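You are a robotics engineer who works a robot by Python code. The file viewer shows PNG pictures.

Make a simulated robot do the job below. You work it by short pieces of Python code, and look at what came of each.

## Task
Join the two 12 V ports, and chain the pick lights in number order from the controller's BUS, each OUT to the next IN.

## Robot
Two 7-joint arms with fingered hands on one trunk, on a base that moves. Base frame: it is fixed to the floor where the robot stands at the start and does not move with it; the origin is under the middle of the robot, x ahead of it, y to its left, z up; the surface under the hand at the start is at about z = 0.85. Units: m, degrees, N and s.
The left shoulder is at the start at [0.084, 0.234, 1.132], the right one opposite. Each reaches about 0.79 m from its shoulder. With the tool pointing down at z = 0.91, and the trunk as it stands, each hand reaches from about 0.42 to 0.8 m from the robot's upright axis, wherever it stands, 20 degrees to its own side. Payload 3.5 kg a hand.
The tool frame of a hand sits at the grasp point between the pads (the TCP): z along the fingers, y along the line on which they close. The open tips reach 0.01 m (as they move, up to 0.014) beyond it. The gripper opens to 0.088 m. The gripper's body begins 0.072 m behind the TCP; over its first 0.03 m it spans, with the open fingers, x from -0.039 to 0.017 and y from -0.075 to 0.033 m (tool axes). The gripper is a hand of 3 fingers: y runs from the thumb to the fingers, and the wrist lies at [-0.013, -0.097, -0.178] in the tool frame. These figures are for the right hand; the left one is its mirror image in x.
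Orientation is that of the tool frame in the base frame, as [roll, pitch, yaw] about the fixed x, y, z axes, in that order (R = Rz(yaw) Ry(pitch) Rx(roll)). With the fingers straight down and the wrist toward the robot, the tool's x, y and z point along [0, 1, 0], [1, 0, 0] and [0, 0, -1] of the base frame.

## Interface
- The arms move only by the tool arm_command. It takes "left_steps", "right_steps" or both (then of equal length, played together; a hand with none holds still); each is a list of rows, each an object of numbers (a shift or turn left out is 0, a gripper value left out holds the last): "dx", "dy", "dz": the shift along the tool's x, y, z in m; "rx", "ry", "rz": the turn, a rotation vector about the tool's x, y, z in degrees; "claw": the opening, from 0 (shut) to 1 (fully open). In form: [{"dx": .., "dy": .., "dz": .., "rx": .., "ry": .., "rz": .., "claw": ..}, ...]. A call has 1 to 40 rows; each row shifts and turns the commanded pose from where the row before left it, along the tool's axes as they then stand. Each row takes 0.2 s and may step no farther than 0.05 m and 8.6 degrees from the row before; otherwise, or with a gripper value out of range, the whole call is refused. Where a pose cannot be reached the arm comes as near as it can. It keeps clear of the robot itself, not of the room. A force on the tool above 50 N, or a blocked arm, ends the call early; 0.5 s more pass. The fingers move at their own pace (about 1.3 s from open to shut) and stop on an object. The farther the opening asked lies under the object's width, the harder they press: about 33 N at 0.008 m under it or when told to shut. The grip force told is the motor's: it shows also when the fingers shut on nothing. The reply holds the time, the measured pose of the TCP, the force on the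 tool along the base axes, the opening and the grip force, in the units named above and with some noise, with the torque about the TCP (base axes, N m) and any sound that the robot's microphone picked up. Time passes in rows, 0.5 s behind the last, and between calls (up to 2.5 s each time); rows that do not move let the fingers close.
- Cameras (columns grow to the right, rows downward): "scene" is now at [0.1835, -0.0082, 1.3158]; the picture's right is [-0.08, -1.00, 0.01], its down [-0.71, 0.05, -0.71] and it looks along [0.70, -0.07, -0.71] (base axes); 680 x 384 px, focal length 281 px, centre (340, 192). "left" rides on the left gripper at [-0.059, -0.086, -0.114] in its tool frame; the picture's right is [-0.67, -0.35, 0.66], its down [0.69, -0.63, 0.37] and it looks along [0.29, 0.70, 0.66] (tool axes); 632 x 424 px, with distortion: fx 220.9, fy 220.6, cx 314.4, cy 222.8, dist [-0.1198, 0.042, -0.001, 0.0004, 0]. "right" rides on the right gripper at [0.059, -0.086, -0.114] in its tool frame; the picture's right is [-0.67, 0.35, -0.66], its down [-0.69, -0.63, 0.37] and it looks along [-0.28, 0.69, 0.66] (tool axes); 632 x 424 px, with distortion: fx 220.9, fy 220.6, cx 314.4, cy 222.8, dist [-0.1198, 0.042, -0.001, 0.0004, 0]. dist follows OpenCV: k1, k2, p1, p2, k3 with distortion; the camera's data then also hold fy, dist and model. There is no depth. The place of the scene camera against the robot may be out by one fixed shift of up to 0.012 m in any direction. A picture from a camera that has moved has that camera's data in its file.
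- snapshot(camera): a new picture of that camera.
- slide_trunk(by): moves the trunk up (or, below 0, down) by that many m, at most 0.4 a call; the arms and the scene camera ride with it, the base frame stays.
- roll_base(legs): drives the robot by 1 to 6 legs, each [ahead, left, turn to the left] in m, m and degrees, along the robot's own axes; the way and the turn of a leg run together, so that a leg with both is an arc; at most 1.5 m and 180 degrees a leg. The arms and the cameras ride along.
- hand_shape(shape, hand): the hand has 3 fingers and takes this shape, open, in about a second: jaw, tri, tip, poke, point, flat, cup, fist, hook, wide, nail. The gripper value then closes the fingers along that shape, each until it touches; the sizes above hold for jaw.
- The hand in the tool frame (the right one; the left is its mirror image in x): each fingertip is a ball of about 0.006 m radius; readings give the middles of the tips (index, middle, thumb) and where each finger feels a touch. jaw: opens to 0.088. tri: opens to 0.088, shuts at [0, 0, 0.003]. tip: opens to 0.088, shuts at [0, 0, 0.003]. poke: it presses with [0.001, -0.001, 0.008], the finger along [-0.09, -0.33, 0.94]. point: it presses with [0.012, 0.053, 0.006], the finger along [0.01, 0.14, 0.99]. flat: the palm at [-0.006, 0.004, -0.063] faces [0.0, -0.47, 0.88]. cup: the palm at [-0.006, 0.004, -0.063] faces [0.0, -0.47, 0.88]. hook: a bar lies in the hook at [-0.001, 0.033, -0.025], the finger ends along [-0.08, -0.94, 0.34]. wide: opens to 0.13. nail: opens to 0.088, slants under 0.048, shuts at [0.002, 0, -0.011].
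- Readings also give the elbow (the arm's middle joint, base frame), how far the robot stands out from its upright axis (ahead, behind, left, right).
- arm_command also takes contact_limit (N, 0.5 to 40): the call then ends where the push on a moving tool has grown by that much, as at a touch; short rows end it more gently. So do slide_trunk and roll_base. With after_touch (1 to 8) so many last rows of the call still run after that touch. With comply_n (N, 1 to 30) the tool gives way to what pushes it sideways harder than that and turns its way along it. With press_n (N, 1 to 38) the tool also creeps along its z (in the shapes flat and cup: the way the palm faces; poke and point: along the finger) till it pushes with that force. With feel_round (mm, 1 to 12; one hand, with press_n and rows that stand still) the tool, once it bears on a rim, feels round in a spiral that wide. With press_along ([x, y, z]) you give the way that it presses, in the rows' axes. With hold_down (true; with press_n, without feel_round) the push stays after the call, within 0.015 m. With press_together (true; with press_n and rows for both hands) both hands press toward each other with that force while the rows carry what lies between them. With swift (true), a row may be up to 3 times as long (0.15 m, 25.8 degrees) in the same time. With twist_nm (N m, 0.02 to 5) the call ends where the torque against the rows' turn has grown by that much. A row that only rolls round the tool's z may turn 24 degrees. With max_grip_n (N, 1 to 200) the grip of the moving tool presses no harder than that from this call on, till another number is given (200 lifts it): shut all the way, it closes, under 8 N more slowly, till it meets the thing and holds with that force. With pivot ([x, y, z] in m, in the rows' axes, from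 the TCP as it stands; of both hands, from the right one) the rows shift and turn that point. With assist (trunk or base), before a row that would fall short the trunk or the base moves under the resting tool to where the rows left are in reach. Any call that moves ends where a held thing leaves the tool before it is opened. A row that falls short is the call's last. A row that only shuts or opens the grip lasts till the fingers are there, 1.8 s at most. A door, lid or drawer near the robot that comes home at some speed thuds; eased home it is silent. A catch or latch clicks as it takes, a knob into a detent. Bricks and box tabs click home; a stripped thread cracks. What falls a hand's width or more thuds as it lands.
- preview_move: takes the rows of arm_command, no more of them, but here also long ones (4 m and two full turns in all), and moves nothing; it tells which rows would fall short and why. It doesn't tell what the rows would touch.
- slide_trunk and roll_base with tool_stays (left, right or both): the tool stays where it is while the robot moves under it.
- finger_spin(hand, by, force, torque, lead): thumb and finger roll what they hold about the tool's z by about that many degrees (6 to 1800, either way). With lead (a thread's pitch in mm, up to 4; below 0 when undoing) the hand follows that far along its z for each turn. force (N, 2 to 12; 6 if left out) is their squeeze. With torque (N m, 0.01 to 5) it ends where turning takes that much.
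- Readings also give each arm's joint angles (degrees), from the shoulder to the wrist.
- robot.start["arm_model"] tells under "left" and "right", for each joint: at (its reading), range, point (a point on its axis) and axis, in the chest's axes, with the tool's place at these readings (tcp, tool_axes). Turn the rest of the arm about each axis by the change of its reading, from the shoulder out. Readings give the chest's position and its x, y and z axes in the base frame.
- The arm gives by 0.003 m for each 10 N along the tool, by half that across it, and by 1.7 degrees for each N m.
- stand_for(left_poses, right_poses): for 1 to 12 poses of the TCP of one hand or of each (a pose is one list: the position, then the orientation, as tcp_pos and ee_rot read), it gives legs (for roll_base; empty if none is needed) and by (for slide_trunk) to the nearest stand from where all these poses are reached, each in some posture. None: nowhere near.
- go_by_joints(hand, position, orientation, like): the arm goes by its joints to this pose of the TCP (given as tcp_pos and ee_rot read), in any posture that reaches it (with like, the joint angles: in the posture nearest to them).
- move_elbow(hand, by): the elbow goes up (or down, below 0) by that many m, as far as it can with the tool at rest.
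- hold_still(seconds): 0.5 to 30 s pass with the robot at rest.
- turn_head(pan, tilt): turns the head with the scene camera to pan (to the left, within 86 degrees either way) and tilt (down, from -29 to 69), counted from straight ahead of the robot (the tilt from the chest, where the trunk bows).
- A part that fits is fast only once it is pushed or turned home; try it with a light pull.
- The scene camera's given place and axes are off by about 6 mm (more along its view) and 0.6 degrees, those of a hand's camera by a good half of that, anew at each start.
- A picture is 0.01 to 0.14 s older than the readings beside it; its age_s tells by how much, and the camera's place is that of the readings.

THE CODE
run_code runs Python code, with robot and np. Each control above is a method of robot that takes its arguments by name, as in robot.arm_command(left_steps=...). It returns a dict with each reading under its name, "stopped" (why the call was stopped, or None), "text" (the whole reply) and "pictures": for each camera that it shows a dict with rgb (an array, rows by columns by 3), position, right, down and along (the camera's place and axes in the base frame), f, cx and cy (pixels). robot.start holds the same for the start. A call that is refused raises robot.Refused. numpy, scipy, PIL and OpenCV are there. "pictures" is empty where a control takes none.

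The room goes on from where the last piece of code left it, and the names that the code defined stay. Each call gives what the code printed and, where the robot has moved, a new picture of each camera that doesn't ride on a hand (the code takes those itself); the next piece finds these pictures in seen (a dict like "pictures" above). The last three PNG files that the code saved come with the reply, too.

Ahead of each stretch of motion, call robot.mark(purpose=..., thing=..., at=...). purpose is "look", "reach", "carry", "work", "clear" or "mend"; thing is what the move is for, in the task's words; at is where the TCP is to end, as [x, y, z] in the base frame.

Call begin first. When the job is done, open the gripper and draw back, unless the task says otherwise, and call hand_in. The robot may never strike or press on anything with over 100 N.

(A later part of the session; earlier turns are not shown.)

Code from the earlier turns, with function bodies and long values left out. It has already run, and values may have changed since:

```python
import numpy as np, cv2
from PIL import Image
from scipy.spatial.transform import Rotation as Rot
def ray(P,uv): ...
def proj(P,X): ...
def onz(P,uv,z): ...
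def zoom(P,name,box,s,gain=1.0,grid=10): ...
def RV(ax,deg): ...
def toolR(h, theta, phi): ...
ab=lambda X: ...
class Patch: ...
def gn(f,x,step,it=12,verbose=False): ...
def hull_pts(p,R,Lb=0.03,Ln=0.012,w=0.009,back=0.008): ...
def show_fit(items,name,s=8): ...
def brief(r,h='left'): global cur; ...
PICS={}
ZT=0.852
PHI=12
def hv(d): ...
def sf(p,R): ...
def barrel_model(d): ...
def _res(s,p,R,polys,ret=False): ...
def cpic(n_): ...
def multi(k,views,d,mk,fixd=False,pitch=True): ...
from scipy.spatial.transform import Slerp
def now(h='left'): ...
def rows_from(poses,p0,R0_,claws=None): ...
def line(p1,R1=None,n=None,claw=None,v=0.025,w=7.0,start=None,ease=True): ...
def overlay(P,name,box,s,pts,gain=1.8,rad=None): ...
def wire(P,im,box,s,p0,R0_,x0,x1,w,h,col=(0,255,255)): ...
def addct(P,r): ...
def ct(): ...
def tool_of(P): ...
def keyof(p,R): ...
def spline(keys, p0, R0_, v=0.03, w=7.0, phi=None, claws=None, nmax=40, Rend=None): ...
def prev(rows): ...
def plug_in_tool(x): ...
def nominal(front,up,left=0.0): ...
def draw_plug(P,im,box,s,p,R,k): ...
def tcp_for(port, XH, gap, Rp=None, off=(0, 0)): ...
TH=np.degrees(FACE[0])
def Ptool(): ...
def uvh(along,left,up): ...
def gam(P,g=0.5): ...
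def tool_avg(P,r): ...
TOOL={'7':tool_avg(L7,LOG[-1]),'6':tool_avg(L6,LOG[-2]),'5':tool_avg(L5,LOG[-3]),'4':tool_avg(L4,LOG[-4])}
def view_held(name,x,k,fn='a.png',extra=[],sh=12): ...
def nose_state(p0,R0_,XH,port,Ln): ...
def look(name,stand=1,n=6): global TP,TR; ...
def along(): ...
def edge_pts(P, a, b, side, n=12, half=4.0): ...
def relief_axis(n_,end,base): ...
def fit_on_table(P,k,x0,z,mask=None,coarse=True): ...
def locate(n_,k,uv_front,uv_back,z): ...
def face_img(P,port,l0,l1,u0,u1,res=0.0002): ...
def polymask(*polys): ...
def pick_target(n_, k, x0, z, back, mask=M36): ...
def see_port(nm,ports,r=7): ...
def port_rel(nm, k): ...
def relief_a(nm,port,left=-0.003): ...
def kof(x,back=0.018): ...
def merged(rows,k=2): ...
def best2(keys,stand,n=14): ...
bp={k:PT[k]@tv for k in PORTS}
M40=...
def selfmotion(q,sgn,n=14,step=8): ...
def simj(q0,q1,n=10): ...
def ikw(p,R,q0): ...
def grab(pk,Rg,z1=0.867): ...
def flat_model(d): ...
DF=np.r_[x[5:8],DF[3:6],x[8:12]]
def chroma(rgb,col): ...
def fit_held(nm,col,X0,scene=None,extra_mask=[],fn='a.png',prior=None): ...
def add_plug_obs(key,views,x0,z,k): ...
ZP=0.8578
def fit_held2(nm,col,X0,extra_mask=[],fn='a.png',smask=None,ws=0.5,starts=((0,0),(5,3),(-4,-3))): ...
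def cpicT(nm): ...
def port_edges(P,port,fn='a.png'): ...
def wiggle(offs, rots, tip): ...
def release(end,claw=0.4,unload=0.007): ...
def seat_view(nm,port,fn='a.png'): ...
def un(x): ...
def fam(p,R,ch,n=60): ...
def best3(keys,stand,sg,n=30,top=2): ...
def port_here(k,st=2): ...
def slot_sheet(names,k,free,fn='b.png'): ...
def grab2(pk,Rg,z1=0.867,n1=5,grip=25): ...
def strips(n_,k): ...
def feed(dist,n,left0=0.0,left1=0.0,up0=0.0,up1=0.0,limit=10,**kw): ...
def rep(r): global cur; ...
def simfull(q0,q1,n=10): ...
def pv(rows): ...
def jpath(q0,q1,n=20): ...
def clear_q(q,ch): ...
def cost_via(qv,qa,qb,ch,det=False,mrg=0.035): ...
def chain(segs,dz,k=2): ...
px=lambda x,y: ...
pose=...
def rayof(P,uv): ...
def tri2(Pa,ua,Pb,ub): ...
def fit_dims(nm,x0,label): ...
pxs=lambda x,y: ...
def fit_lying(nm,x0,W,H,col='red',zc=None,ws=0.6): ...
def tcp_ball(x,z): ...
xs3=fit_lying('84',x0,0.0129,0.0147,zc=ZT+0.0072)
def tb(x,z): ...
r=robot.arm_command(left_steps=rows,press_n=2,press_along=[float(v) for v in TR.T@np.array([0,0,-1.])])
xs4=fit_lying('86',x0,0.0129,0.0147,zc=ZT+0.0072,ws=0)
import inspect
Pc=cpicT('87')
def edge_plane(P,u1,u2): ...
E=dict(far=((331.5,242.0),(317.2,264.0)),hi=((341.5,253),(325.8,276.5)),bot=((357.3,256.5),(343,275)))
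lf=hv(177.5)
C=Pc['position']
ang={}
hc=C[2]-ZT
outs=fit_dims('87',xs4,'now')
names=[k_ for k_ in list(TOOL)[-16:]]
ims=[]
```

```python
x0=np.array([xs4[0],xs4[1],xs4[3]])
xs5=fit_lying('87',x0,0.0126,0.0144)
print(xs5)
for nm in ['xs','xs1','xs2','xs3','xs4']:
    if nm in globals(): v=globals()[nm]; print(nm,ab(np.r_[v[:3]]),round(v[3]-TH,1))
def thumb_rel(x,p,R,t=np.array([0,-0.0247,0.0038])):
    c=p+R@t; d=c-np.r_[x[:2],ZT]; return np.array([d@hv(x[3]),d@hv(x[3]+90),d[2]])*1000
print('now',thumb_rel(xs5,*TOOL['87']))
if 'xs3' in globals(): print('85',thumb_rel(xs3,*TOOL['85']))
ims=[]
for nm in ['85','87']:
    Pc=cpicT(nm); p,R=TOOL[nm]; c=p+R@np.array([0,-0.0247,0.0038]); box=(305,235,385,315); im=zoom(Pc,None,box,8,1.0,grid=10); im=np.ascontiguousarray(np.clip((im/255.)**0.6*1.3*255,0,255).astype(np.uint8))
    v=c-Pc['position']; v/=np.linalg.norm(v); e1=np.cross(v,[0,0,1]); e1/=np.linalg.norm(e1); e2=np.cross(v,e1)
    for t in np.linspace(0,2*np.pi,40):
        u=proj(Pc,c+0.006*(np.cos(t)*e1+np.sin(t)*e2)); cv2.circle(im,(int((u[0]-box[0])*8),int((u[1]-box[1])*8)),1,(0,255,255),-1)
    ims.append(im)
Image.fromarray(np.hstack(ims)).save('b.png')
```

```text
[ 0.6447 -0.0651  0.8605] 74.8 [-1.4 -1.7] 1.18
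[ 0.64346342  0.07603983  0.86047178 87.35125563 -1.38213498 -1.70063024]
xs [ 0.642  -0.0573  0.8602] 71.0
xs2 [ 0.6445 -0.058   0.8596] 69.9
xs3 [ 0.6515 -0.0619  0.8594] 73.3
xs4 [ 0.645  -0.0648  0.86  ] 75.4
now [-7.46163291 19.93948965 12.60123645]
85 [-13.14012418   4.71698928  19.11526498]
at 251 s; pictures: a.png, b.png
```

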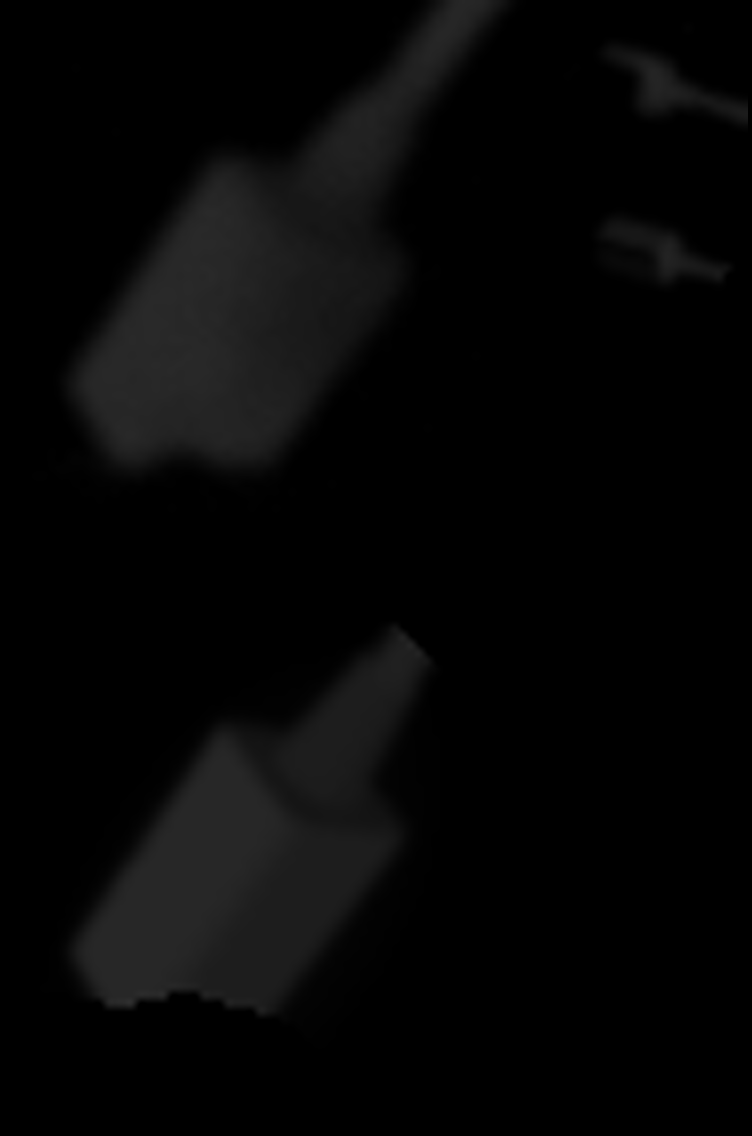

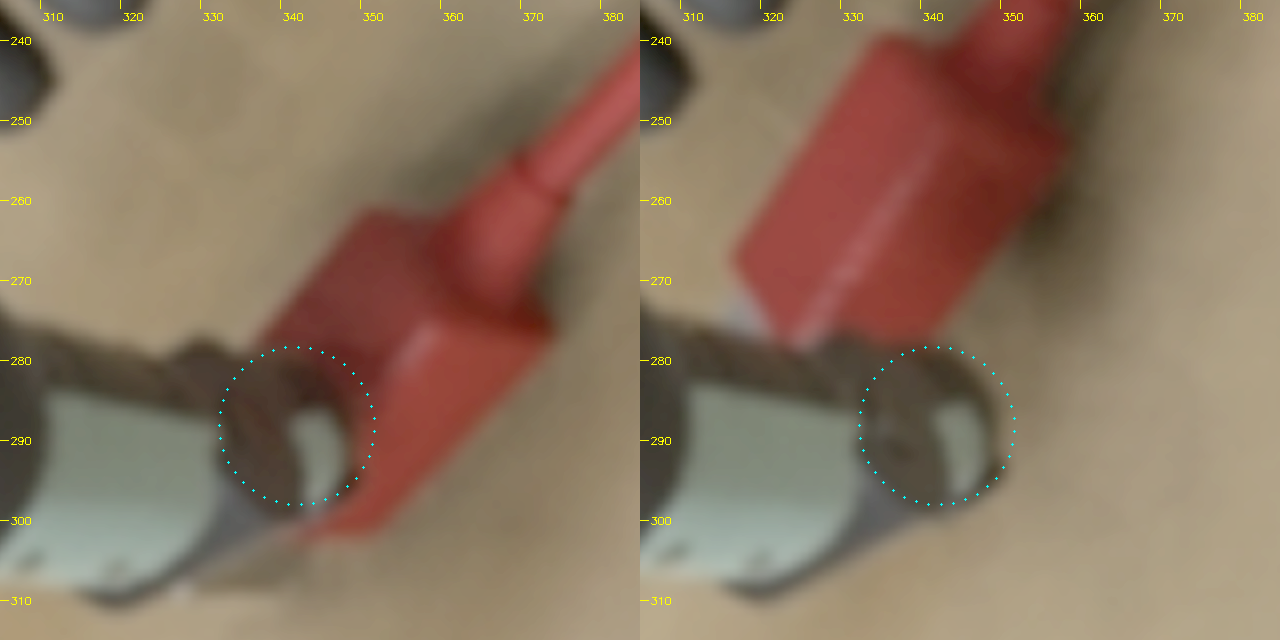

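```python
T_B=np.array([0,-0.0247,0.0038])
def thumb_pose(x,rel,R):
    return np.r_[x[:2],ZT]+(rel[0]*hv(x[3])+rel[1]*hv(x[3]+90)+np.array([0,0,rel[2]]))/1000-R@T_B
pts=[(-7.8,19.4,15),(-8.6,17.8,19),(-10,14,22.5),(-11.7,8.5,24),(-12.7,3.8,23.8),(-13,1.5,22.6),(-13,1,21.3)]+[(-13,1,z) for z in (20.5,19.8,19.1,18.4,17.7)]
rows=rows_from([(thumb_pose(xs5,q,TR),TR) for q in pts],TP,TR)
if pv(rows):
    robot.mark(purpose='mend',thing='red plug lying on its narrow side',at=thumb_pose(xs5,(-13,1,19),TR).tolist())
    r=robot.arm_command(left_steps=rows,contact_limit=1.5,max_grip_n=18); brief(r); print(r['left_fingertips'],r['stopped'])
    P,S=look('88',stand=2,n=8)
    print(thumb_rel(xs5,TP,TR))
    im=zoom(P,None,(305,235,385,315),10,1.0,grid=10); Image.fromarray(np.clip((im/255.)**0.6*1.3*255,0,255).astype(np.uint8)).save('a.png')
    print([l for l in r['text'].split('\n') if 'touch' in l or 'feel' in l])
```

```text
12 every row is in reach
{'stopped': "stopped in row 9 (left hand): the force on the tool changed by as much as was asked; the commanded pose now lies on the row's line, as far along as the tool got", 'time_s': 253.9, 'left_tcp_pos': [0.6666, 0.0602, 0.8762], 'left_ee_rot': [179.9, -12.2, 84.0], 'left_wrist_force': [-0.3, 0.6, 0.3], 'left_ft_torque': [-0.04, 0.03, 0.01], 'left_opening': 0.0352, 'left_finger_force': 0.2, 'left_joint angles': [-33.1, 120.3, -33.6, 103.3, 155.7, 23.3, -38.4], 'left_elbow': [0.4485, 0.0312, 1.3198]}
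   left_touch : [None, None, [-0.0029, -0.0275, 0.0095]]
   left joints allow a turn about the tool's z of : [10.0, -20.0]
   stopped in row 9 (left hand) : the force on the tool changed by as much as was asked; the commanded pose now lies on the row's line, as far along as the tool got
[[-0.0049, 0.0227, 0.0034], [0.0087, 0.0231, 0.0026], [-0.0001, -0.0247, 0.0038]] stopped in row 9 (left hand): the force on the tool changed by as much as was asked; the commanded pose now lies on the row's line, as far along as the tool got
tool [0.6674 0.0598 0.8764] [179.87 -12.22  83.96] panel [ 0.6645 -0.0861  0.8764 71.4563]
[-12.79744709  -0.07502367  20.69412937]
['left_touch: [-, -, [-0.0029, -0.0275, 0.0095]]']
at 254 s; pictures: scene, a.png
```

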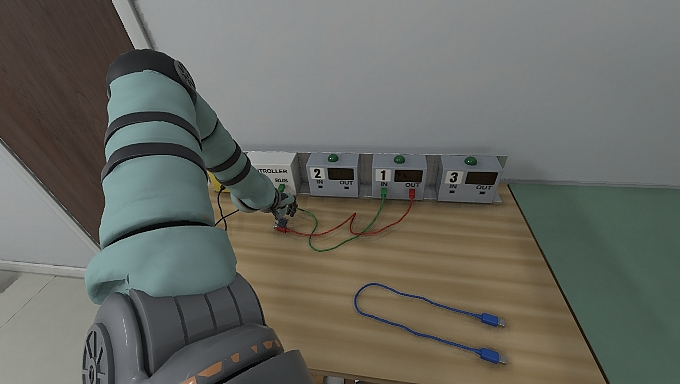

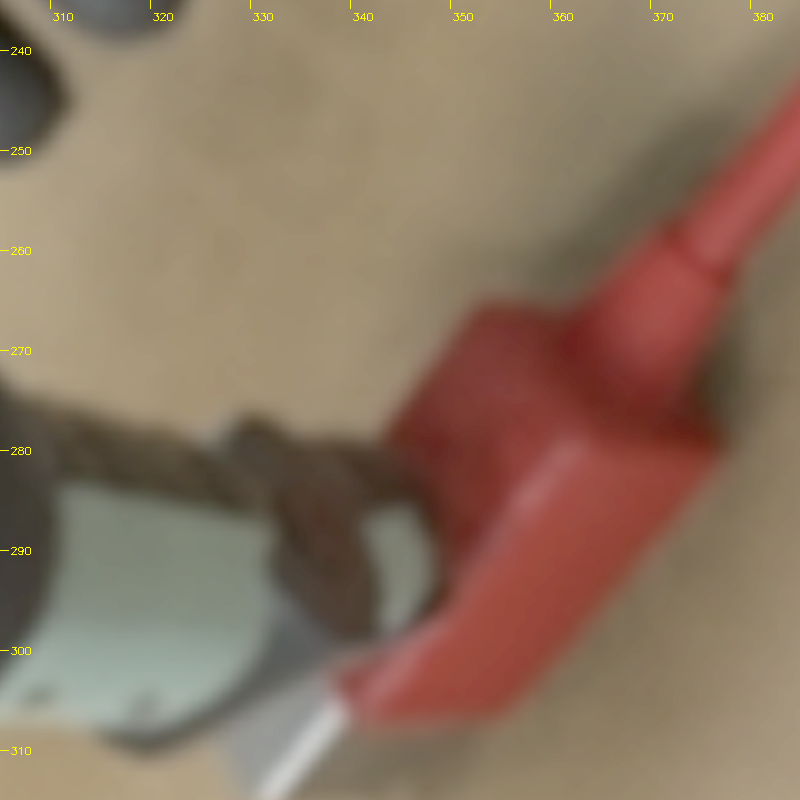

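```python
prof=[(0.8,0),(1.6,-0.1),(2.2,-0.7),(3,-1.0),(4.3,-0.9),(5.6,-0.7),(7,-0.55),(8.4,-0.45),(9.8,-0.45),(11.2,-0.55),(12.6,-0.7),(14,-0.95),(15.4,-1.25),(16.8,-1.55),(18.2,-1.8),(19.6,-1.9),(21.2,-1.7),(23,-1.1),(25.5,0.4),(28.5,3),(31.5,6.5),(34,10),(35.5,12.5),(36,13.5)]
lf=hv(xs5[3]+90)
ps=[(TP+t/1000*lf+[0,0,h/1000]-max(0,h)/13.5*0.002*hv(xs5[3]),TR) for t,h in prof]
rows=rows_from(ps,TP,TR)
if pv(rows):
    robot.mark(purpose='mend',thing='red plug: roll it flat',at=ps[-1][0].tolist())
    r=robot.arm_command(left_steps=rows,contact_limit=10); brief(r); print(r['stopped'])
    P,S=look('89',stand=2,n=8)
    im=zoom(P,None,(290,205,400,315),8,1.0,grid=10); Image.fromarray(np.clip((im/255.)**0.6*1.3*255,0,255).astype(np.uint8)).save('b.png')
    zoom(S,'c.png',(235,160,445,275),5,1.1,grid=0)
```

```text
24 every row is in reach
{'stopped': None, 'time_s': 258.9, 'left_tcp_pos': [0.6314, 0.0597, 0.8898], 'left_ee_rot': [179.8, -12.3, 83.9], 'left_wrist_force': [0.2, 0.0, 0.0], 'left_ft_torque': [0.02, 0.0, -0.01], 'left_opening': 0.0351, 'left_finger_force': 0.1, 'left_joint angles': [-27.2, 126.2, -45.7, 112.3, 143.3, 31.1, -27.7], 'left_elbow': [0.4468, 0.015, 1.3389]}
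   left joints allow a turn about the tool's z of : [10.0, -20.0]
None
tool [0.6318 0.0588 0.8897] [179.81 -12.24  83.95] panel [ 0.6295 -0.0794  0.8897 71.4415]
at 259 s; pictures: scene, b.png, c.png
```

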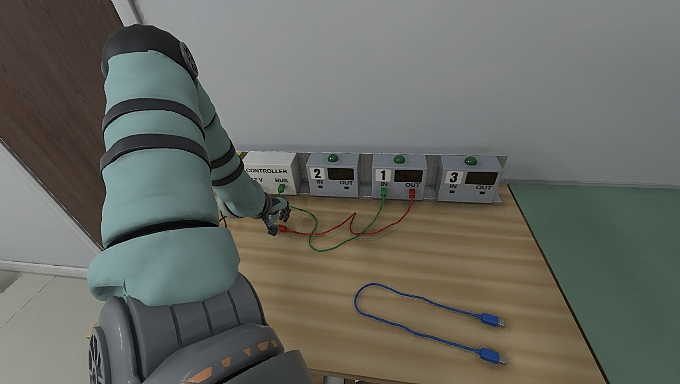

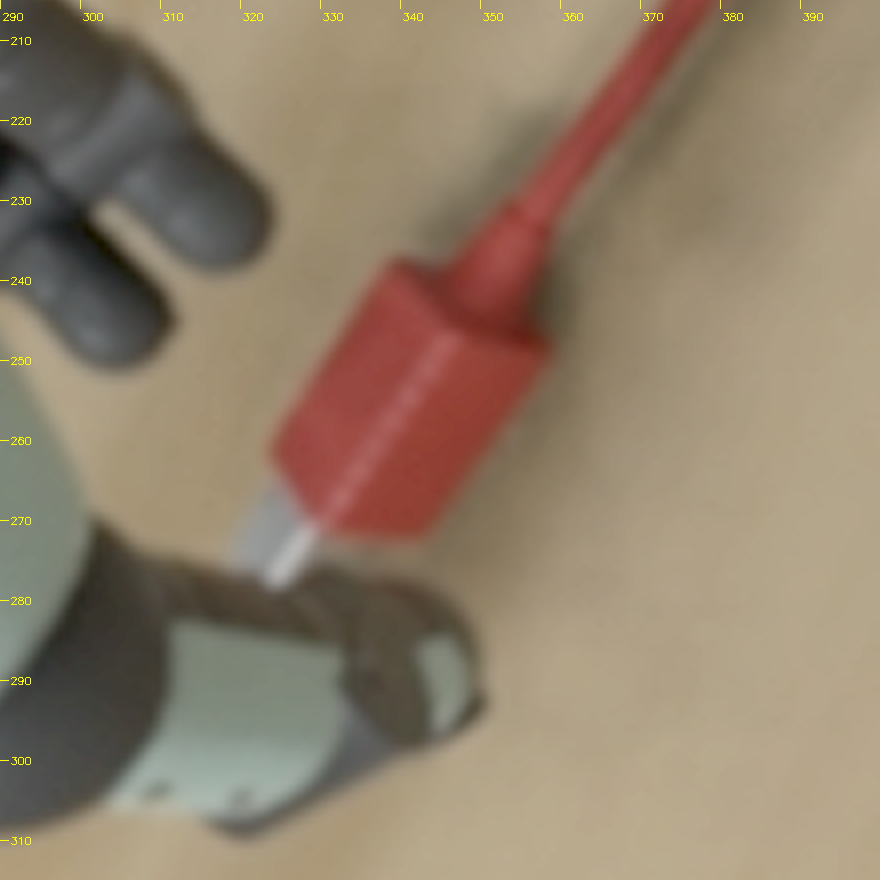

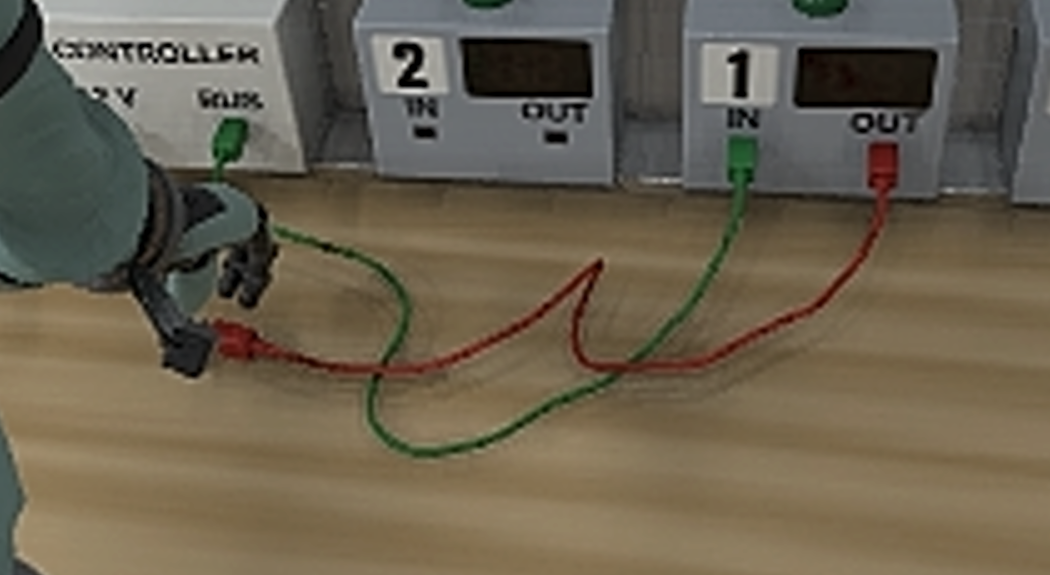

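```python
x0=np.array([xs5[0],xs5[1],xs5[3]])
xs6=fit_lying('89',x0,0.0126,0.0144)
o=fit_dims('89',np.array([xs6[0],xs6[1],xs6[3]]),'89')
print(thumb_rel(xs5,TP,TR), (xs6[:2]-xs5[:2])@hv(xs5[3]+90)[:2]*1000)
```

```text
[ 0.6468 -0.0654  0.86  ] 76.2 [-1.1 -0.9] 1.009
89 fix  [ 0.6443 -0.0667  0.8628] 75.5 pitch,roll [-1.7  6.3] W,H [14.4 12.6] 1.161
89 free [ 0.6463 -0.0657  0.8605] 76.6 pitch,roll [-0.7 -0.4] W,H [13.1 15.1] 0.959
89 fix  [ 0.6445 -0.0666  0.8623] 75.4 pitch,roll [-2.   0.1] W,H [12.6 14.4] 1.008
89 free [ 0.6458 -0.066   0.861 ] 76.1 pitch,roll [-1.3 -0.6] W,H [12.9 15.1] 0.958
[-15.46316237  35.44958784  33.95924826] -2.1385808736049117
at 259 s; pictures: a.png
```

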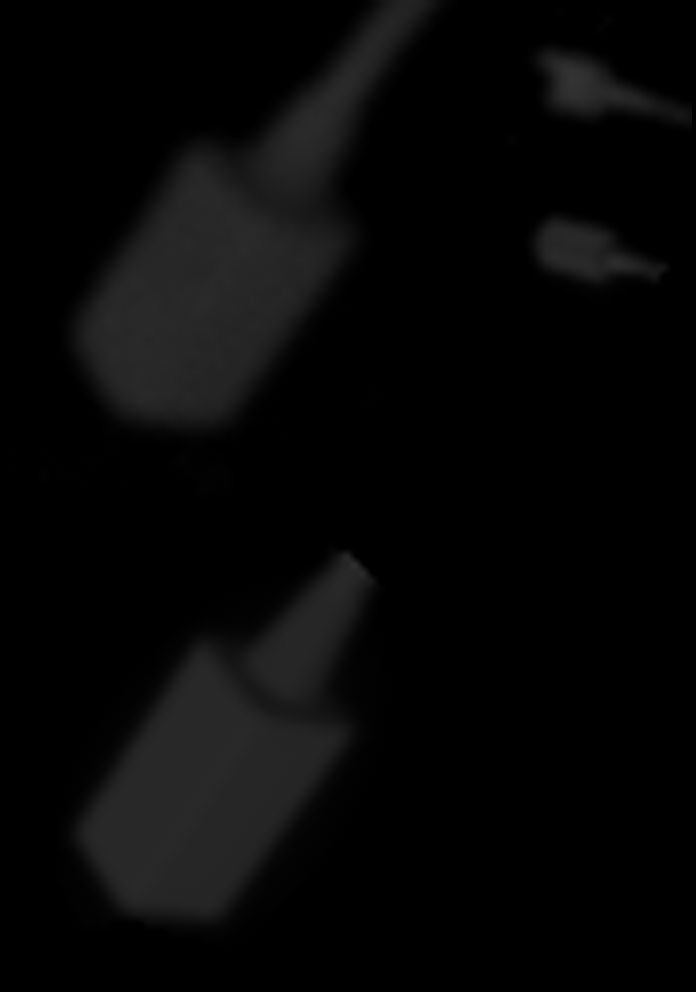

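```python
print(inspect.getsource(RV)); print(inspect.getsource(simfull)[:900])
# plug centre with z held at its true height
def slide_to_z(x,nm,z):
    C=cpicT(nm)['position']; v=x[:3]-C; y=np.array(x); y[:3]=C+v*(z-C[2])/v[2]; return y
xt=slide_to_z(xs6,'89',ZT+0.0073); xt[:3]-=0.0005*hv(xt[3]+90); print(ab(xt[:3]),(xt[:2]-xs5[:2])@hv(xs5[3]+90)[:2]*1000)
print(thumb_rel(xt,TP,TR))
Rr=RV(hv(xt[3]),10)@TR
print('finger side z',(Rr@np.array([0,1,0]))[2])
st=thumb_rel(xt,TP,TR)
pts=[st+(np.array([-13,1.8,22.2])-st)*np.array([s,s,s**1.8]) for s in (0.1,0.3,0.55,0.78,0.93,1.0)]+[(-13,1.8,z) for z in (21.3,20.6,19.9,19.2,18.5)]
Rs=[RV(hv(xt[3]),10*s)@TR for s in (0.1,0.3,0.55,0.78,0.93,1,1,1,1,1,1)]
rows=rows_from([(thumb_pose(xt,q,R_),R_) for q,R_ in zip(pts,Rs)],TP,TR)
pv(rows)
pe=thumb_pose(xt,pts[-1],Rr)
pv(rows+rows_from([(pe+hv(xt[3]+90)*t,Rr) for t in (0.005,0.01,0.015,0.02)],pe,Rr))
```

```text
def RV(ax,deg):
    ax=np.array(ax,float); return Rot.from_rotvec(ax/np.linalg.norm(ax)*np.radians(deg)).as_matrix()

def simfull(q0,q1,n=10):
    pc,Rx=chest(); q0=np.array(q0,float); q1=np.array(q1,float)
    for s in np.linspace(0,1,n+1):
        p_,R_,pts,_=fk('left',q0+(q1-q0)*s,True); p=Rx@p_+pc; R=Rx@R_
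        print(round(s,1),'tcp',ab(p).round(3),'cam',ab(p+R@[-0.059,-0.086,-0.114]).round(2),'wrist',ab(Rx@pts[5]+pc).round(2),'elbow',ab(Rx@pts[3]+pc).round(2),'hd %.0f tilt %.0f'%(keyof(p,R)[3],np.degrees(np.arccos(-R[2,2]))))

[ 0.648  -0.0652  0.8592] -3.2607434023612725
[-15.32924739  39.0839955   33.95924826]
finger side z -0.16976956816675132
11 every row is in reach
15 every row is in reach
at 259 s; pictures: scene
```

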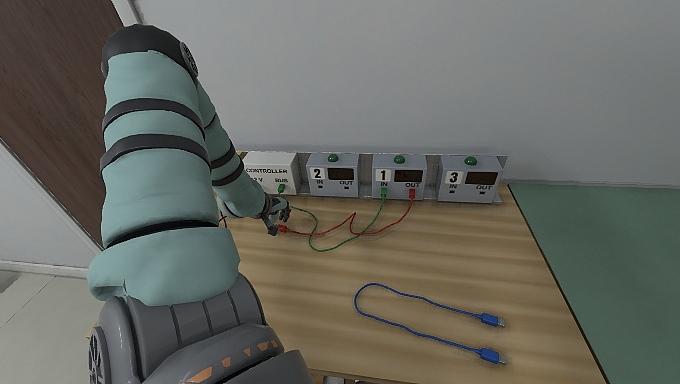

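```python
pts=[st+(np.array([-13,2.4,22.4])-st)*np.array([s,s,s**1.8]) for s in (0.1,0.3,0.55,0.78,0.93,1.0)]+[(-13,2.4,z) for z in (21.5,20.7,20.0,19.3,18.6)]
rows=rows_from([(thumb_pose(xt,q,R_),R_) for q,R_ in zip(pts,Rs)],TP,TR)
robot.mark(purpose='mend',thing='red plug lying on its narrow side',at=thumb_pose(xt,(-13,2.4,20.4),Rr).tolist())
r=robot.arm_command(left_steps=rows,contact_limit=1.5); brief(r); print(r['left_fingertips'])
P,S=look('90',stand=2,n=8)
print(thumb_rel(xt,TP,TR))
def closeup(P,name='b.png',box=(305,235,385,315),s=10):
    im=zoom(P,None,box,s,1.0,grid=10); Image.fromarray(np.clip((im/255.)**0.6*1.3*255,0,255).astype(np.uint8)).save(name)
closeup(P)
xs7=fit_lying('90',np.array([xt[0],xt[1],xt[3]]),0.0126,0.0144); print(thumb_rel(slide_to_z(xs7,'90',ZT+0.0073),TP,TR))
```

```text
{'stopped': "stopped in row 11 (left hand): the force on the tool changed by as much as was asked; the commanded pose now lies on the row's line, as far along as the tool got", 'time_s': 262.2, 'left_tcp_pos': [0.6684, 0.0609, 0.872], 'left_ee_rot': [-170.3, -11.2, 82.0], 'left_wrist_force': [-0.2, -0.6, 0.7], 'left_ft_torque': [0.01, 0.03, 0.01], 'left_opening': 0.0351, 'left_finger_force': 0.1, 'left_joint angles': [-51.6, 127.0, -19.1, 95.9, 147.9, 8.4, -15.4], 'left_elbow': [0.4726, 0.0002, 1.3186]}
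   left joints allow a turn about the tool's z of : [10.0, -20.0]
   stopped in row 11 (left hand) : the force on the tool changed by as much as was asked; the commanded pose now lies on the row's line, as far along as the tool got
[[-0.0049, 0.0227, 0.0034], [0.0087, 0.0231, 0.0026], [-0.0001, -0.0247, 0.0038]]
tool [0.6682 0.0608 0.8729] [-170.22  -11.18   81.97] panel [ 0.6655 -0.0854  0.8729 69.4637]
[-12.57639431   2.98306733  21.39552312]
[ 0.6464 -0.0646  0.8597] 77.7 [1.9 0.9] 1.161
[-13.00125247   1.79486415  21.39552312]
at 262 s; pictures: scene, b.png, a.png
```

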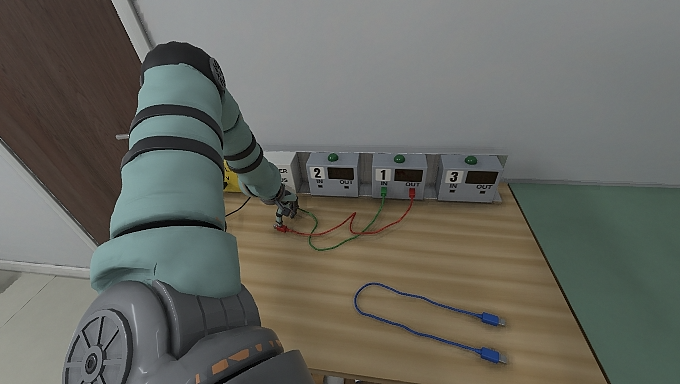

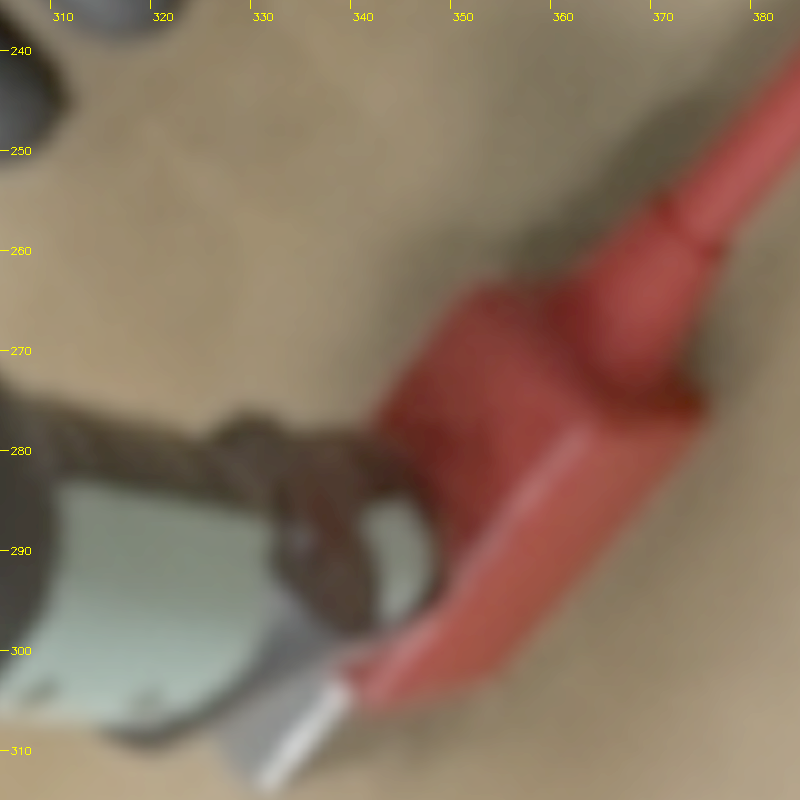

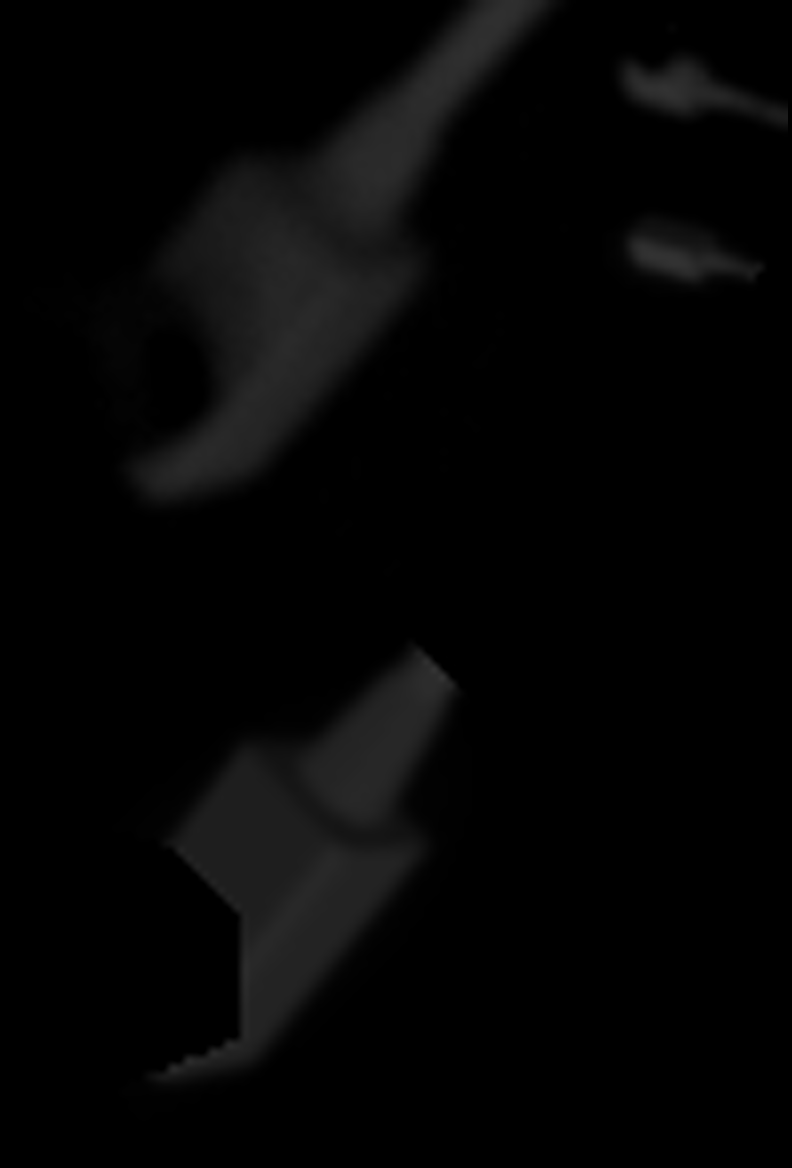

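```python
lf=hv(xs7[3]+90)
prof=[(-0.4,-0.5),(-0.5,-0.9),(-0.5,-1.1),(-0.5,-1.2),(-0.5,-1.2),(0,-1.1),(0.8,-0.9),(1.7,-0.75),(2.6,-0.6),(3.5,-0.5),(4.4,-0.45),(5.3,-0.4),(6.2,-0.4),(7.1,-0.45),(8,-0.55),(8.8,-0.65)]
rows=rows_from([(TP+t/1000*lf+[0,0,h/1000],TR) for t,h in prof],TP,TR)
TP90=TP.copy()
robot.mark(purpose='mend',thing='red plug: roll it flat',at=(TP+0.0088*lf).tolist())
r=robot.arm_command(left_steps=rows,press_n=2.5,press_along=(TR.T@[0,0,-1.]).tolist(),hold_down=True); brief(r); print(r['left_fingertips'])
P,S=look('91',stand=2,n=6)
print(thumb_rel(xt,TP,TR)); closeup(P)
```

```text
{'stopped': None, 'time_s': 265.7, 'left_tcp_pos': [0.6596, 0.0609, 0.871], 'left_ee_rot': [-170.0, -11.1, 82.0], 'left_wrist_force': [0.3, -0.9, 2.2], 'left_ft_torque': [0.03, 0.05, -0.05], 'left_opening': 0.0355, 'left_finger_force': 0.1, 'left_joint angles': [-50.3, 127.2, -21.2, 97.7, 147.1, 10.0, -15.5], 'left_elbow': [0.4721, 0.0003, 1.3222]}
   left_still pressing with : 2.5
   left_touch : [None, None, [-0.0008, -0.0212, 0.0075]]
   left joints allow a turn about the tool's z of : [10.0, -20.0]
[[-0.0049, 0.0227, 0.0034], [0.0087, 0.0231, 0.0026], [-0.0001, -0.0247, 0.0038]]
tool [0.6603 0.0604 0.8709] [-169.99  -11.14   82.  ] panel [ 0.6577 -0.084   0.8709 69.492 ]
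[-13.17041555  10.94881211  19.57360801]
at 266 s; pictures: scene, b.png
```

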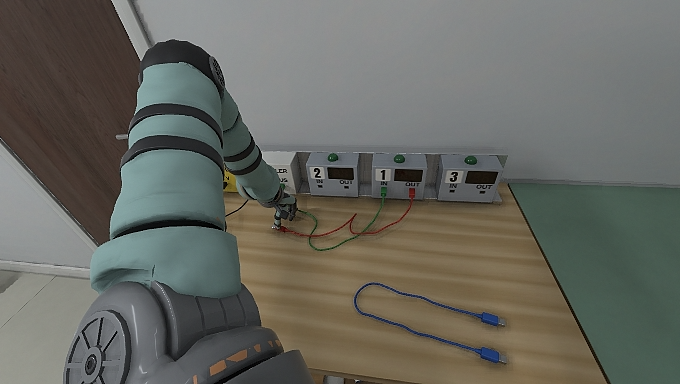

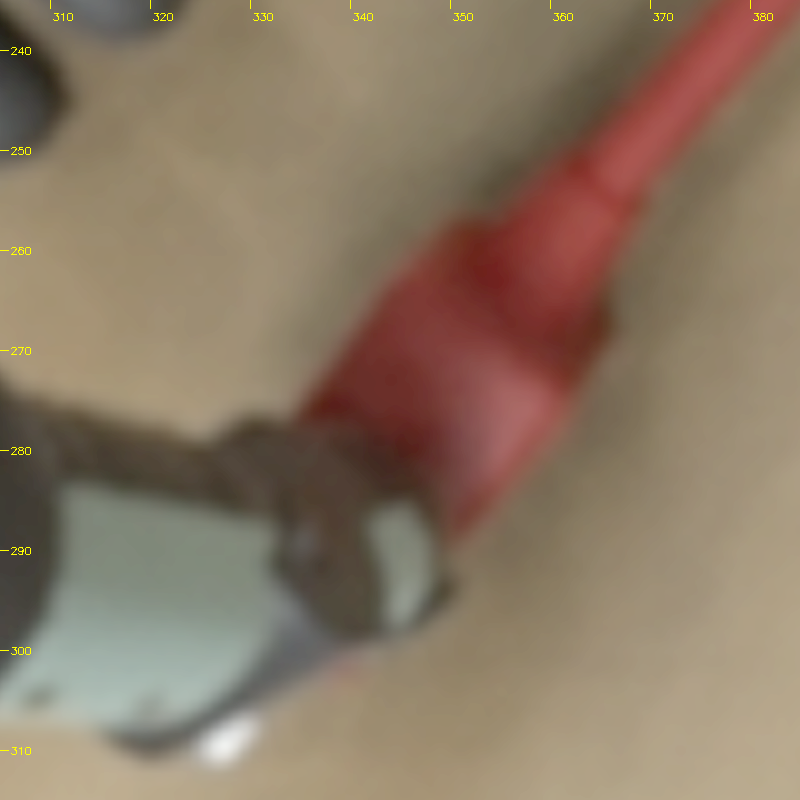

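```python
prof=[(0.6,-0.1),(1.4,-0.3),(2.3,-0.55),(3.2,-0.85),(4.1,-1.2),(5.0,-1.55),(5.9,-1.95),(6.8,-2.4),(7.6,-2.85)]
rows=rows_from([(TP+t/1000*lf+[0,0,h/1000],TR) for t,h in prof],TP,TR)
robot.mark(purpose='mend',thing='red plug: roll it flat',at=(TP+0.0076*lf-[0,0,0.003]).tolist())
r=robot.arm_command(left_steps=rows,press_n=2.0,press_along=(TR.T@[0,0,-1.]).tolist(),hold_down=True); brief(r); print(r['left_fingertips'])
P,S=look('92',stand=2,n=6)
print(thumb_rel(xt,TP,TR)); closeup(P,box=(295,225,375,305))
```

```text
{'stopped': None, 'time_s': 268.1, 'left_tcp_pos': [0.6505, 0.0614, 0.8682], 'left_ee_rot': [-170.0, -11.1, 82.0], 'left_wrist_force': [0.3, -0.3, 1.5], 'left_ft_torque': [0.02, 0.02, 0.0], 'left_opening': 0.0355, 'left_finger_force': 0.0, 'left_joint angles': [-49.7, 127.3, -22.6, 99.3, 146.3, 11.8, -15.7], 'left_elbow': [0.4721, 0.0003, 1.3222]}
   left_still pressing with : 2
   left_touch : [None, None, [-0.0005, -0.0201, 0.0065]]
   left joints allow a turn about the tool's z of : [10.0, -20.0]
[[-0.0049, 0.0227, 0.0034], [0.0087, 0.0231, 0.0026], [-0.0001, -0.0249, 0.0021]]
tool [0.6514 0.0617 0.8681] [-169.99  -11.14   81.95] panel [ 0.6493 -0.0809  0.8681 69.4457]
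[-12.0758195   19.83216964  16.7138296 ]
at 268 s; pictures: scene, b.png
```

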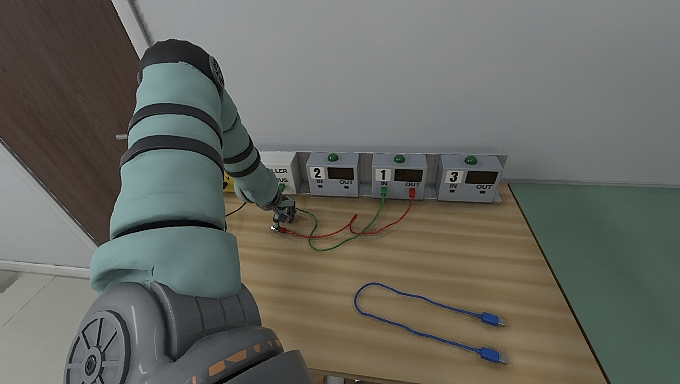

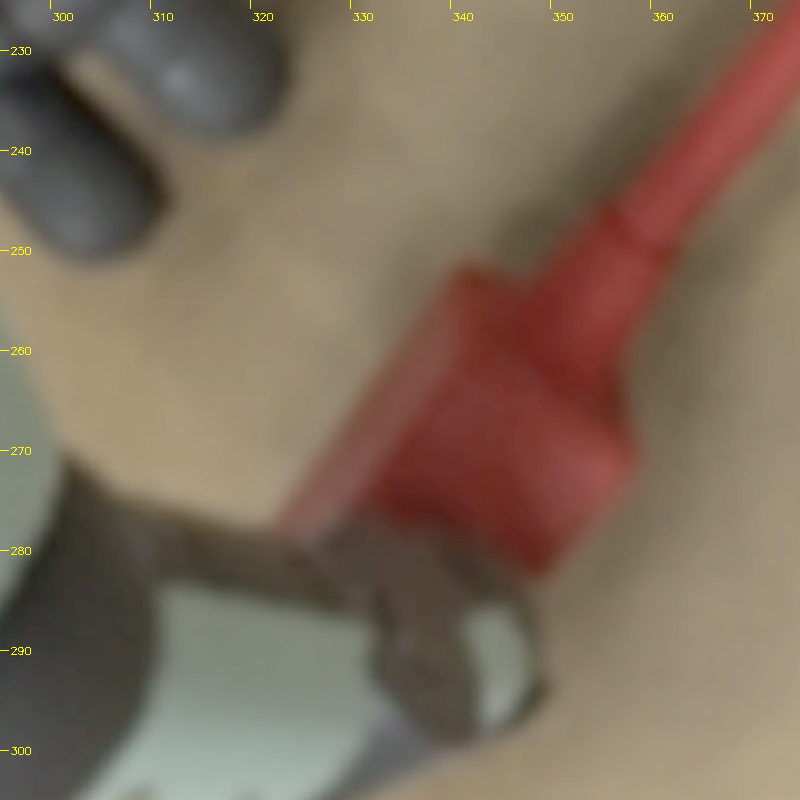

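```python
def fit_tilt(nm,x0,rolls,W=0.0128,H=0.0148):
    P=cpicT(nm); Pc=dict(P); Pc['rgb']=np.repeat(chroma(P['rgb'],'red')[...,None],3,2); d=np.array(DF); d[1],d[2]=W,H; m=flat_model(d); m=[m[0],m[2],m[3]]; out=[]
    for ro in rolls:
        ph=np.radians(abs(ro)); zc=ZT+H/2*np.cos(ph)+W/2*np.sin(ph); la=6.3e-3-(W/2*np.cos(ph)-H/2*np.sin(ph))
        x=np.r_[(x0[:3]+la*hv(x0[3]+90))[:2],zc,x0[3],0,ro]
        for _ in range(2):
            pa=Patch(Pc,hull_pts(*pose(x),0.026,Ln=0.001,back=0.009,w=0.010),pad=3,sig=1.0,ss=4,mask=M40)
            def f(x): return np.r_[pa.res(*pose(x),m)/1.7,(x[2]-zc-0.0005)/0.001*5,x[4]/3*5,(x[5]-ro)/15*5]
            x,e=gn(f,x,[3e-4]*3+[1,1,2],12)
        print(ro,'lat %.1f'%((x[:3]-x0[:3])@hv(x0[3]+90)*1000),x[2].round(4),(x[3]-TH).round(1),x[4:].round(1),round(e,3)); out.append((pa,*pose(x),m))
    show_fit(out,'a.png',7)
fit_tilt('91',xt,(-20,-35,-50))
fit_tilt('92',xt,(-35,-50,-65,-80))
C=cpicT('92')['position']; v=C-xt[:3]; print(np.degrees(np.arctan2(v@lf,v[2])))
```

```text
-20 lat 5.6 0.8634 78.7 [  4.2 -16.2] 1.088
-35 lat 4.4 0.863 77.7 [  5.8 -31.9] 1.087
-50 lat 4.8 0.8626 78.2 [  4.9 -36.3] 1.073
-35 lat 9.8 0.8636 77.2 [  2.8 -48.3] 0.808
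-50 lat 9.1 0.8622 76.4 [  1.7 -48.8] 0.81
-65 lat 9.0 0.862 77.0 [  2.5 -49.3] 0.825
-80 lat 10.5 0.8636 80.4 [   6.9 -102.2] 1.184
30.83747592567675
at 268 s; pictures: none, as the robot has not moved
```

```python
b0=thumb_rel(xt,TP,TR)
prof=[(0.8,-0.5,0),(1.7,-1.1,0),(2.6,-1.7,0),(3.5,-2.4,0),(4.5,-3.0,0),(5.7,-3.5,0),(7.2,-3.7,0),(9,-3.3,0),(11.5,-1.5,0.05),(14,2,0.2),(16,7,0.45),(17.3,12,0.72),(17.9,15.5,0.92),(18,17,1)]
Rh=toolR('left',TH+76.0,PHI); sl=Slerp([0,1],Rot.from_matrix([TR,Rh]))
ps=[(thumb_pose(xt,b0+[-4*s,t,h],sl(s).as_matrix()),sl(s).as_matrix()) for t,h,s in prof]
rows=rows_from(ps,TP,TR)
pg=ps[-1][0]-[0,0,0.03]
if pv(rows) and pv(rows+line(pg,toolR('left',TH+80,PHI),n=4,start=ps[-1])):
    robot.mark(purpose='mend',thing='red plug: roll it flat',at=ps[-1][0].tolist())
    r=robot.arm_command(left_steps=rows); brief(r); print(r['left_fingertips'])
    P,S=look('93',stand=2,n=8)
    print(thumb_rel(xt,TP,TR)); closeup(P,box=(290,205,400,315),s=8)
    zoom(S,'c.png',(235,160,445,275),5,1.1,grid=0)
```

```text
14 every row is in reach
18 every row is in reach
{'stopped': None, 'time_s': 271.2, 'left_tcp_pos': [0.6329, 0.0589, 0.8886], 'left_ee_rot': [-179.7, -12.1, 88.1], 'left_wrist_force': [-0.2, -0.6, 0.0], 'left_ft_torque': [0.01, -0.02, -0.01], 'left_opening': 0.0352, 'left_finger_force': 0.0, 'left_joint angles': [-42.5, 132.1, -35.4, 111.6, 142.7, 33.9, -17.1], 'left_elbow': [0.469, -0.013, 1.3417]}
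   left joints allow a turn about the tool's z of : [20.0, -20.0]
[[-0.0049, 0.0227, 0.0034], [0.0087, 0.0231, 0.0026], [-0.0005, -0.0242, 0.0032]]
tool [0.633  0.0593 0.8884] [-179.67  -12.14   88.06] panel [ 0.6308 -0.0792  0.8884 75.5507]
[-16.66787008  38.07747333  32.95494283]
at 271 s; pictures: scene, b.png, c.png
```

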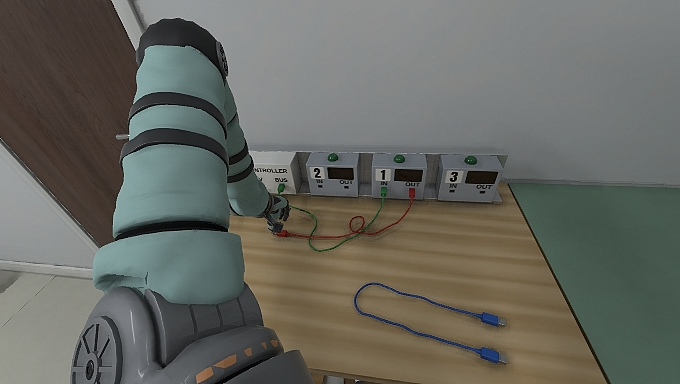

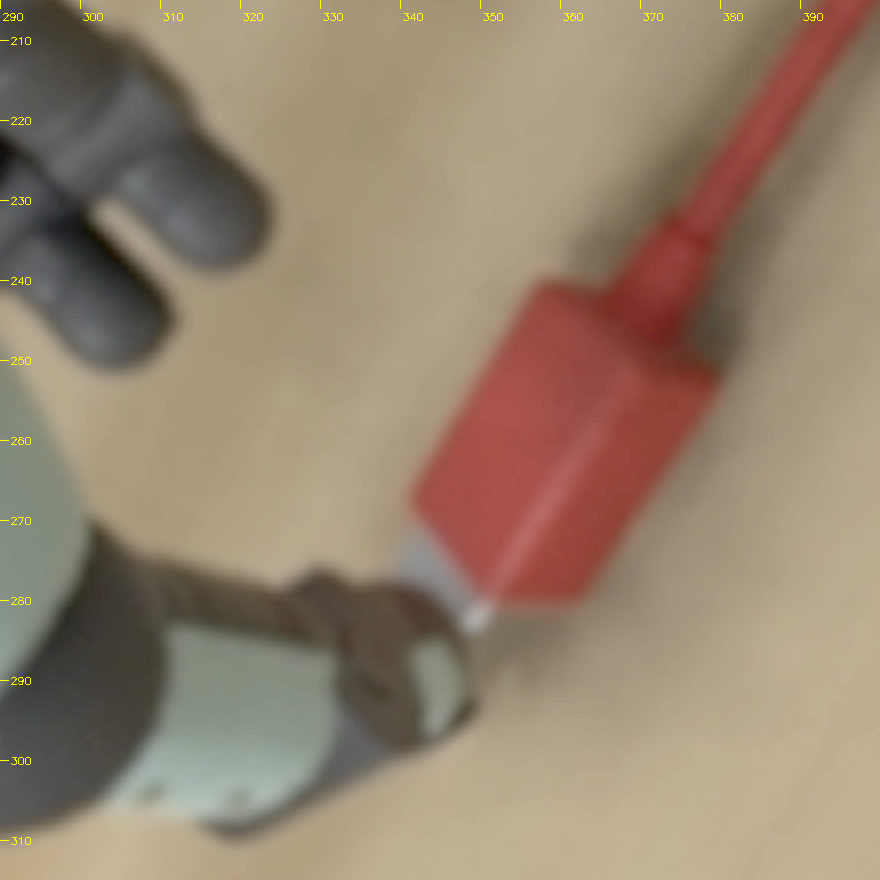

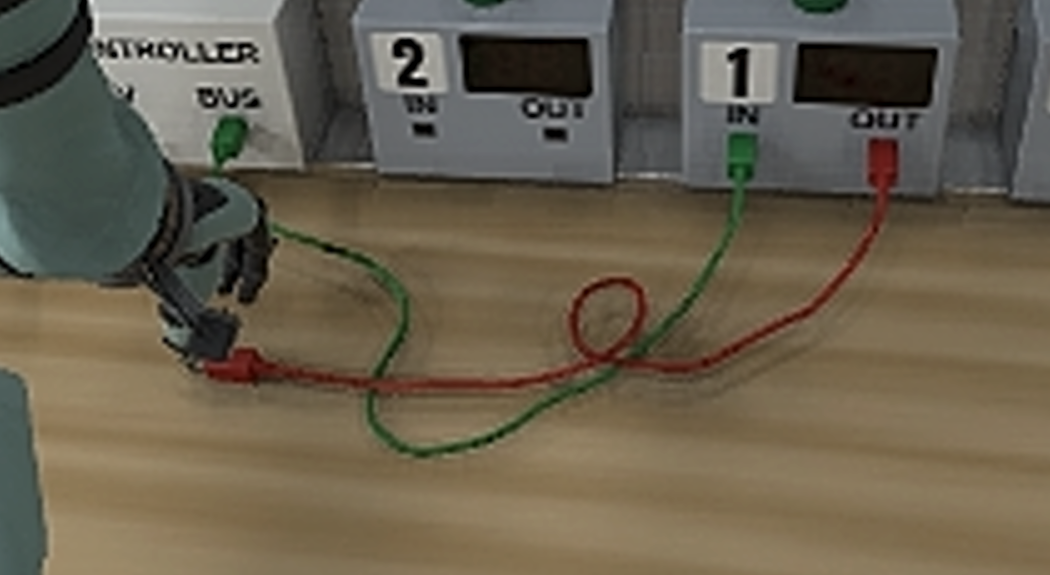

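```python
Pc=cpicT('93')
f1=onz(Pc,np.array([346.,274.]),ZT+0.0126); r1=onz(Pc,np.array([363.5,246.]),ZT+0.0126); hd=np.degrees(np.arctan2(*(f1-r1)[[1,0]])); print(ab(f1),hd-TH,np.linalg.norm(f1-r1))
x0=np.r_[f1[:2],hd]
fit_dims('93',x0,'93')
x,pk=pick_target('93','red',x0,ZP,0.0165,M40); print(ab(np.r_[x[:2],ZP]),x[2]-TH,ab(pk))
```

```text
[ 0.6262 -0.071   0.8645] 85.73652716201704 0.025488713575408103
93 fix  [ 0.6256 -0.0721  0.8597] 80.9 pitch,roll [-6.7 -1.1] W,H [14.4 12.6] 1.334
93 free [ 0.6277 -0.0711  0.8573] 81.3 pitch,roll [-5.8 -0.4] W,H [15.4 13.2] 1.269
93 fix  [ 0.6241 -0.0727  0.8608] 82.4 pitch,roll [-5.6 -4.9] W,H [12.6 14.4] 1.572
93 free [ 0.6278 -0.0709  0.8571] 82.2 pitch,roll [-4.6 -0.5] W,H [15.4 13.3] 1.273
front [ 0.6272  0.067  99.1364] shift [0.5 0.6] 0.9 res 3.5
[ 0.6268 -0.0705  0.8578] 86.62984654071566 [ 0.6259 -0.0869  0.8578]
at 271 s; pictures: a.png
```

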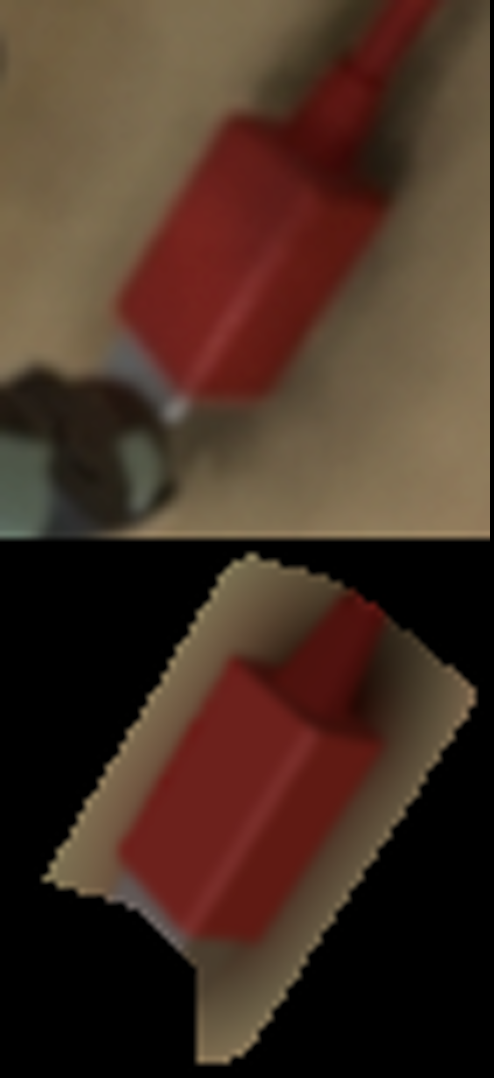

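```python
xl=fit_lying('93',x,0.0148,0.0128)
Rg=toolR('left',x[2]+2.5,PHI); pg=pk+0.001*hv(x[2]+90)
rows=line(np.r_[pg[:2],0.867],Rg,n=4,start=(TP,TR),ease=False)+line(np.r_[pg[:2],0.857],Rg,n=2,start=(np.r_[pg[:2],0.867],Rg),ease=False)
ok=pv(rows)
k2=[k_ for k_ in bp if abs(bp[k_]+0.165)<0.01] if isinstance(bp,dict) else None; print(bp,k2)
```

```text
[ 0.6264 -0.0713  0.8587] 83.8 [-2.4 -1.1] 1.007
6 every row is in reach
{'S12': np.float64(0.1453486313486628), 'C12': np.float64(0.0353043260834739), 'BUS': np.float64(-0.04479152965380873), '2IN': np.float64(-0.1649068692466606), '2OUT': np.float64(-0.24490537844671587), '1IN': np.float64(-0.35485939891234425), '1OUT': np.float64(-0.4345860080438023), '3IN': np.float64(-0.5446461744360909), '3OUT': np.float64(-0.6245542709487288)} ['2IN']
at 271 s; pictures: scene, a.png
```

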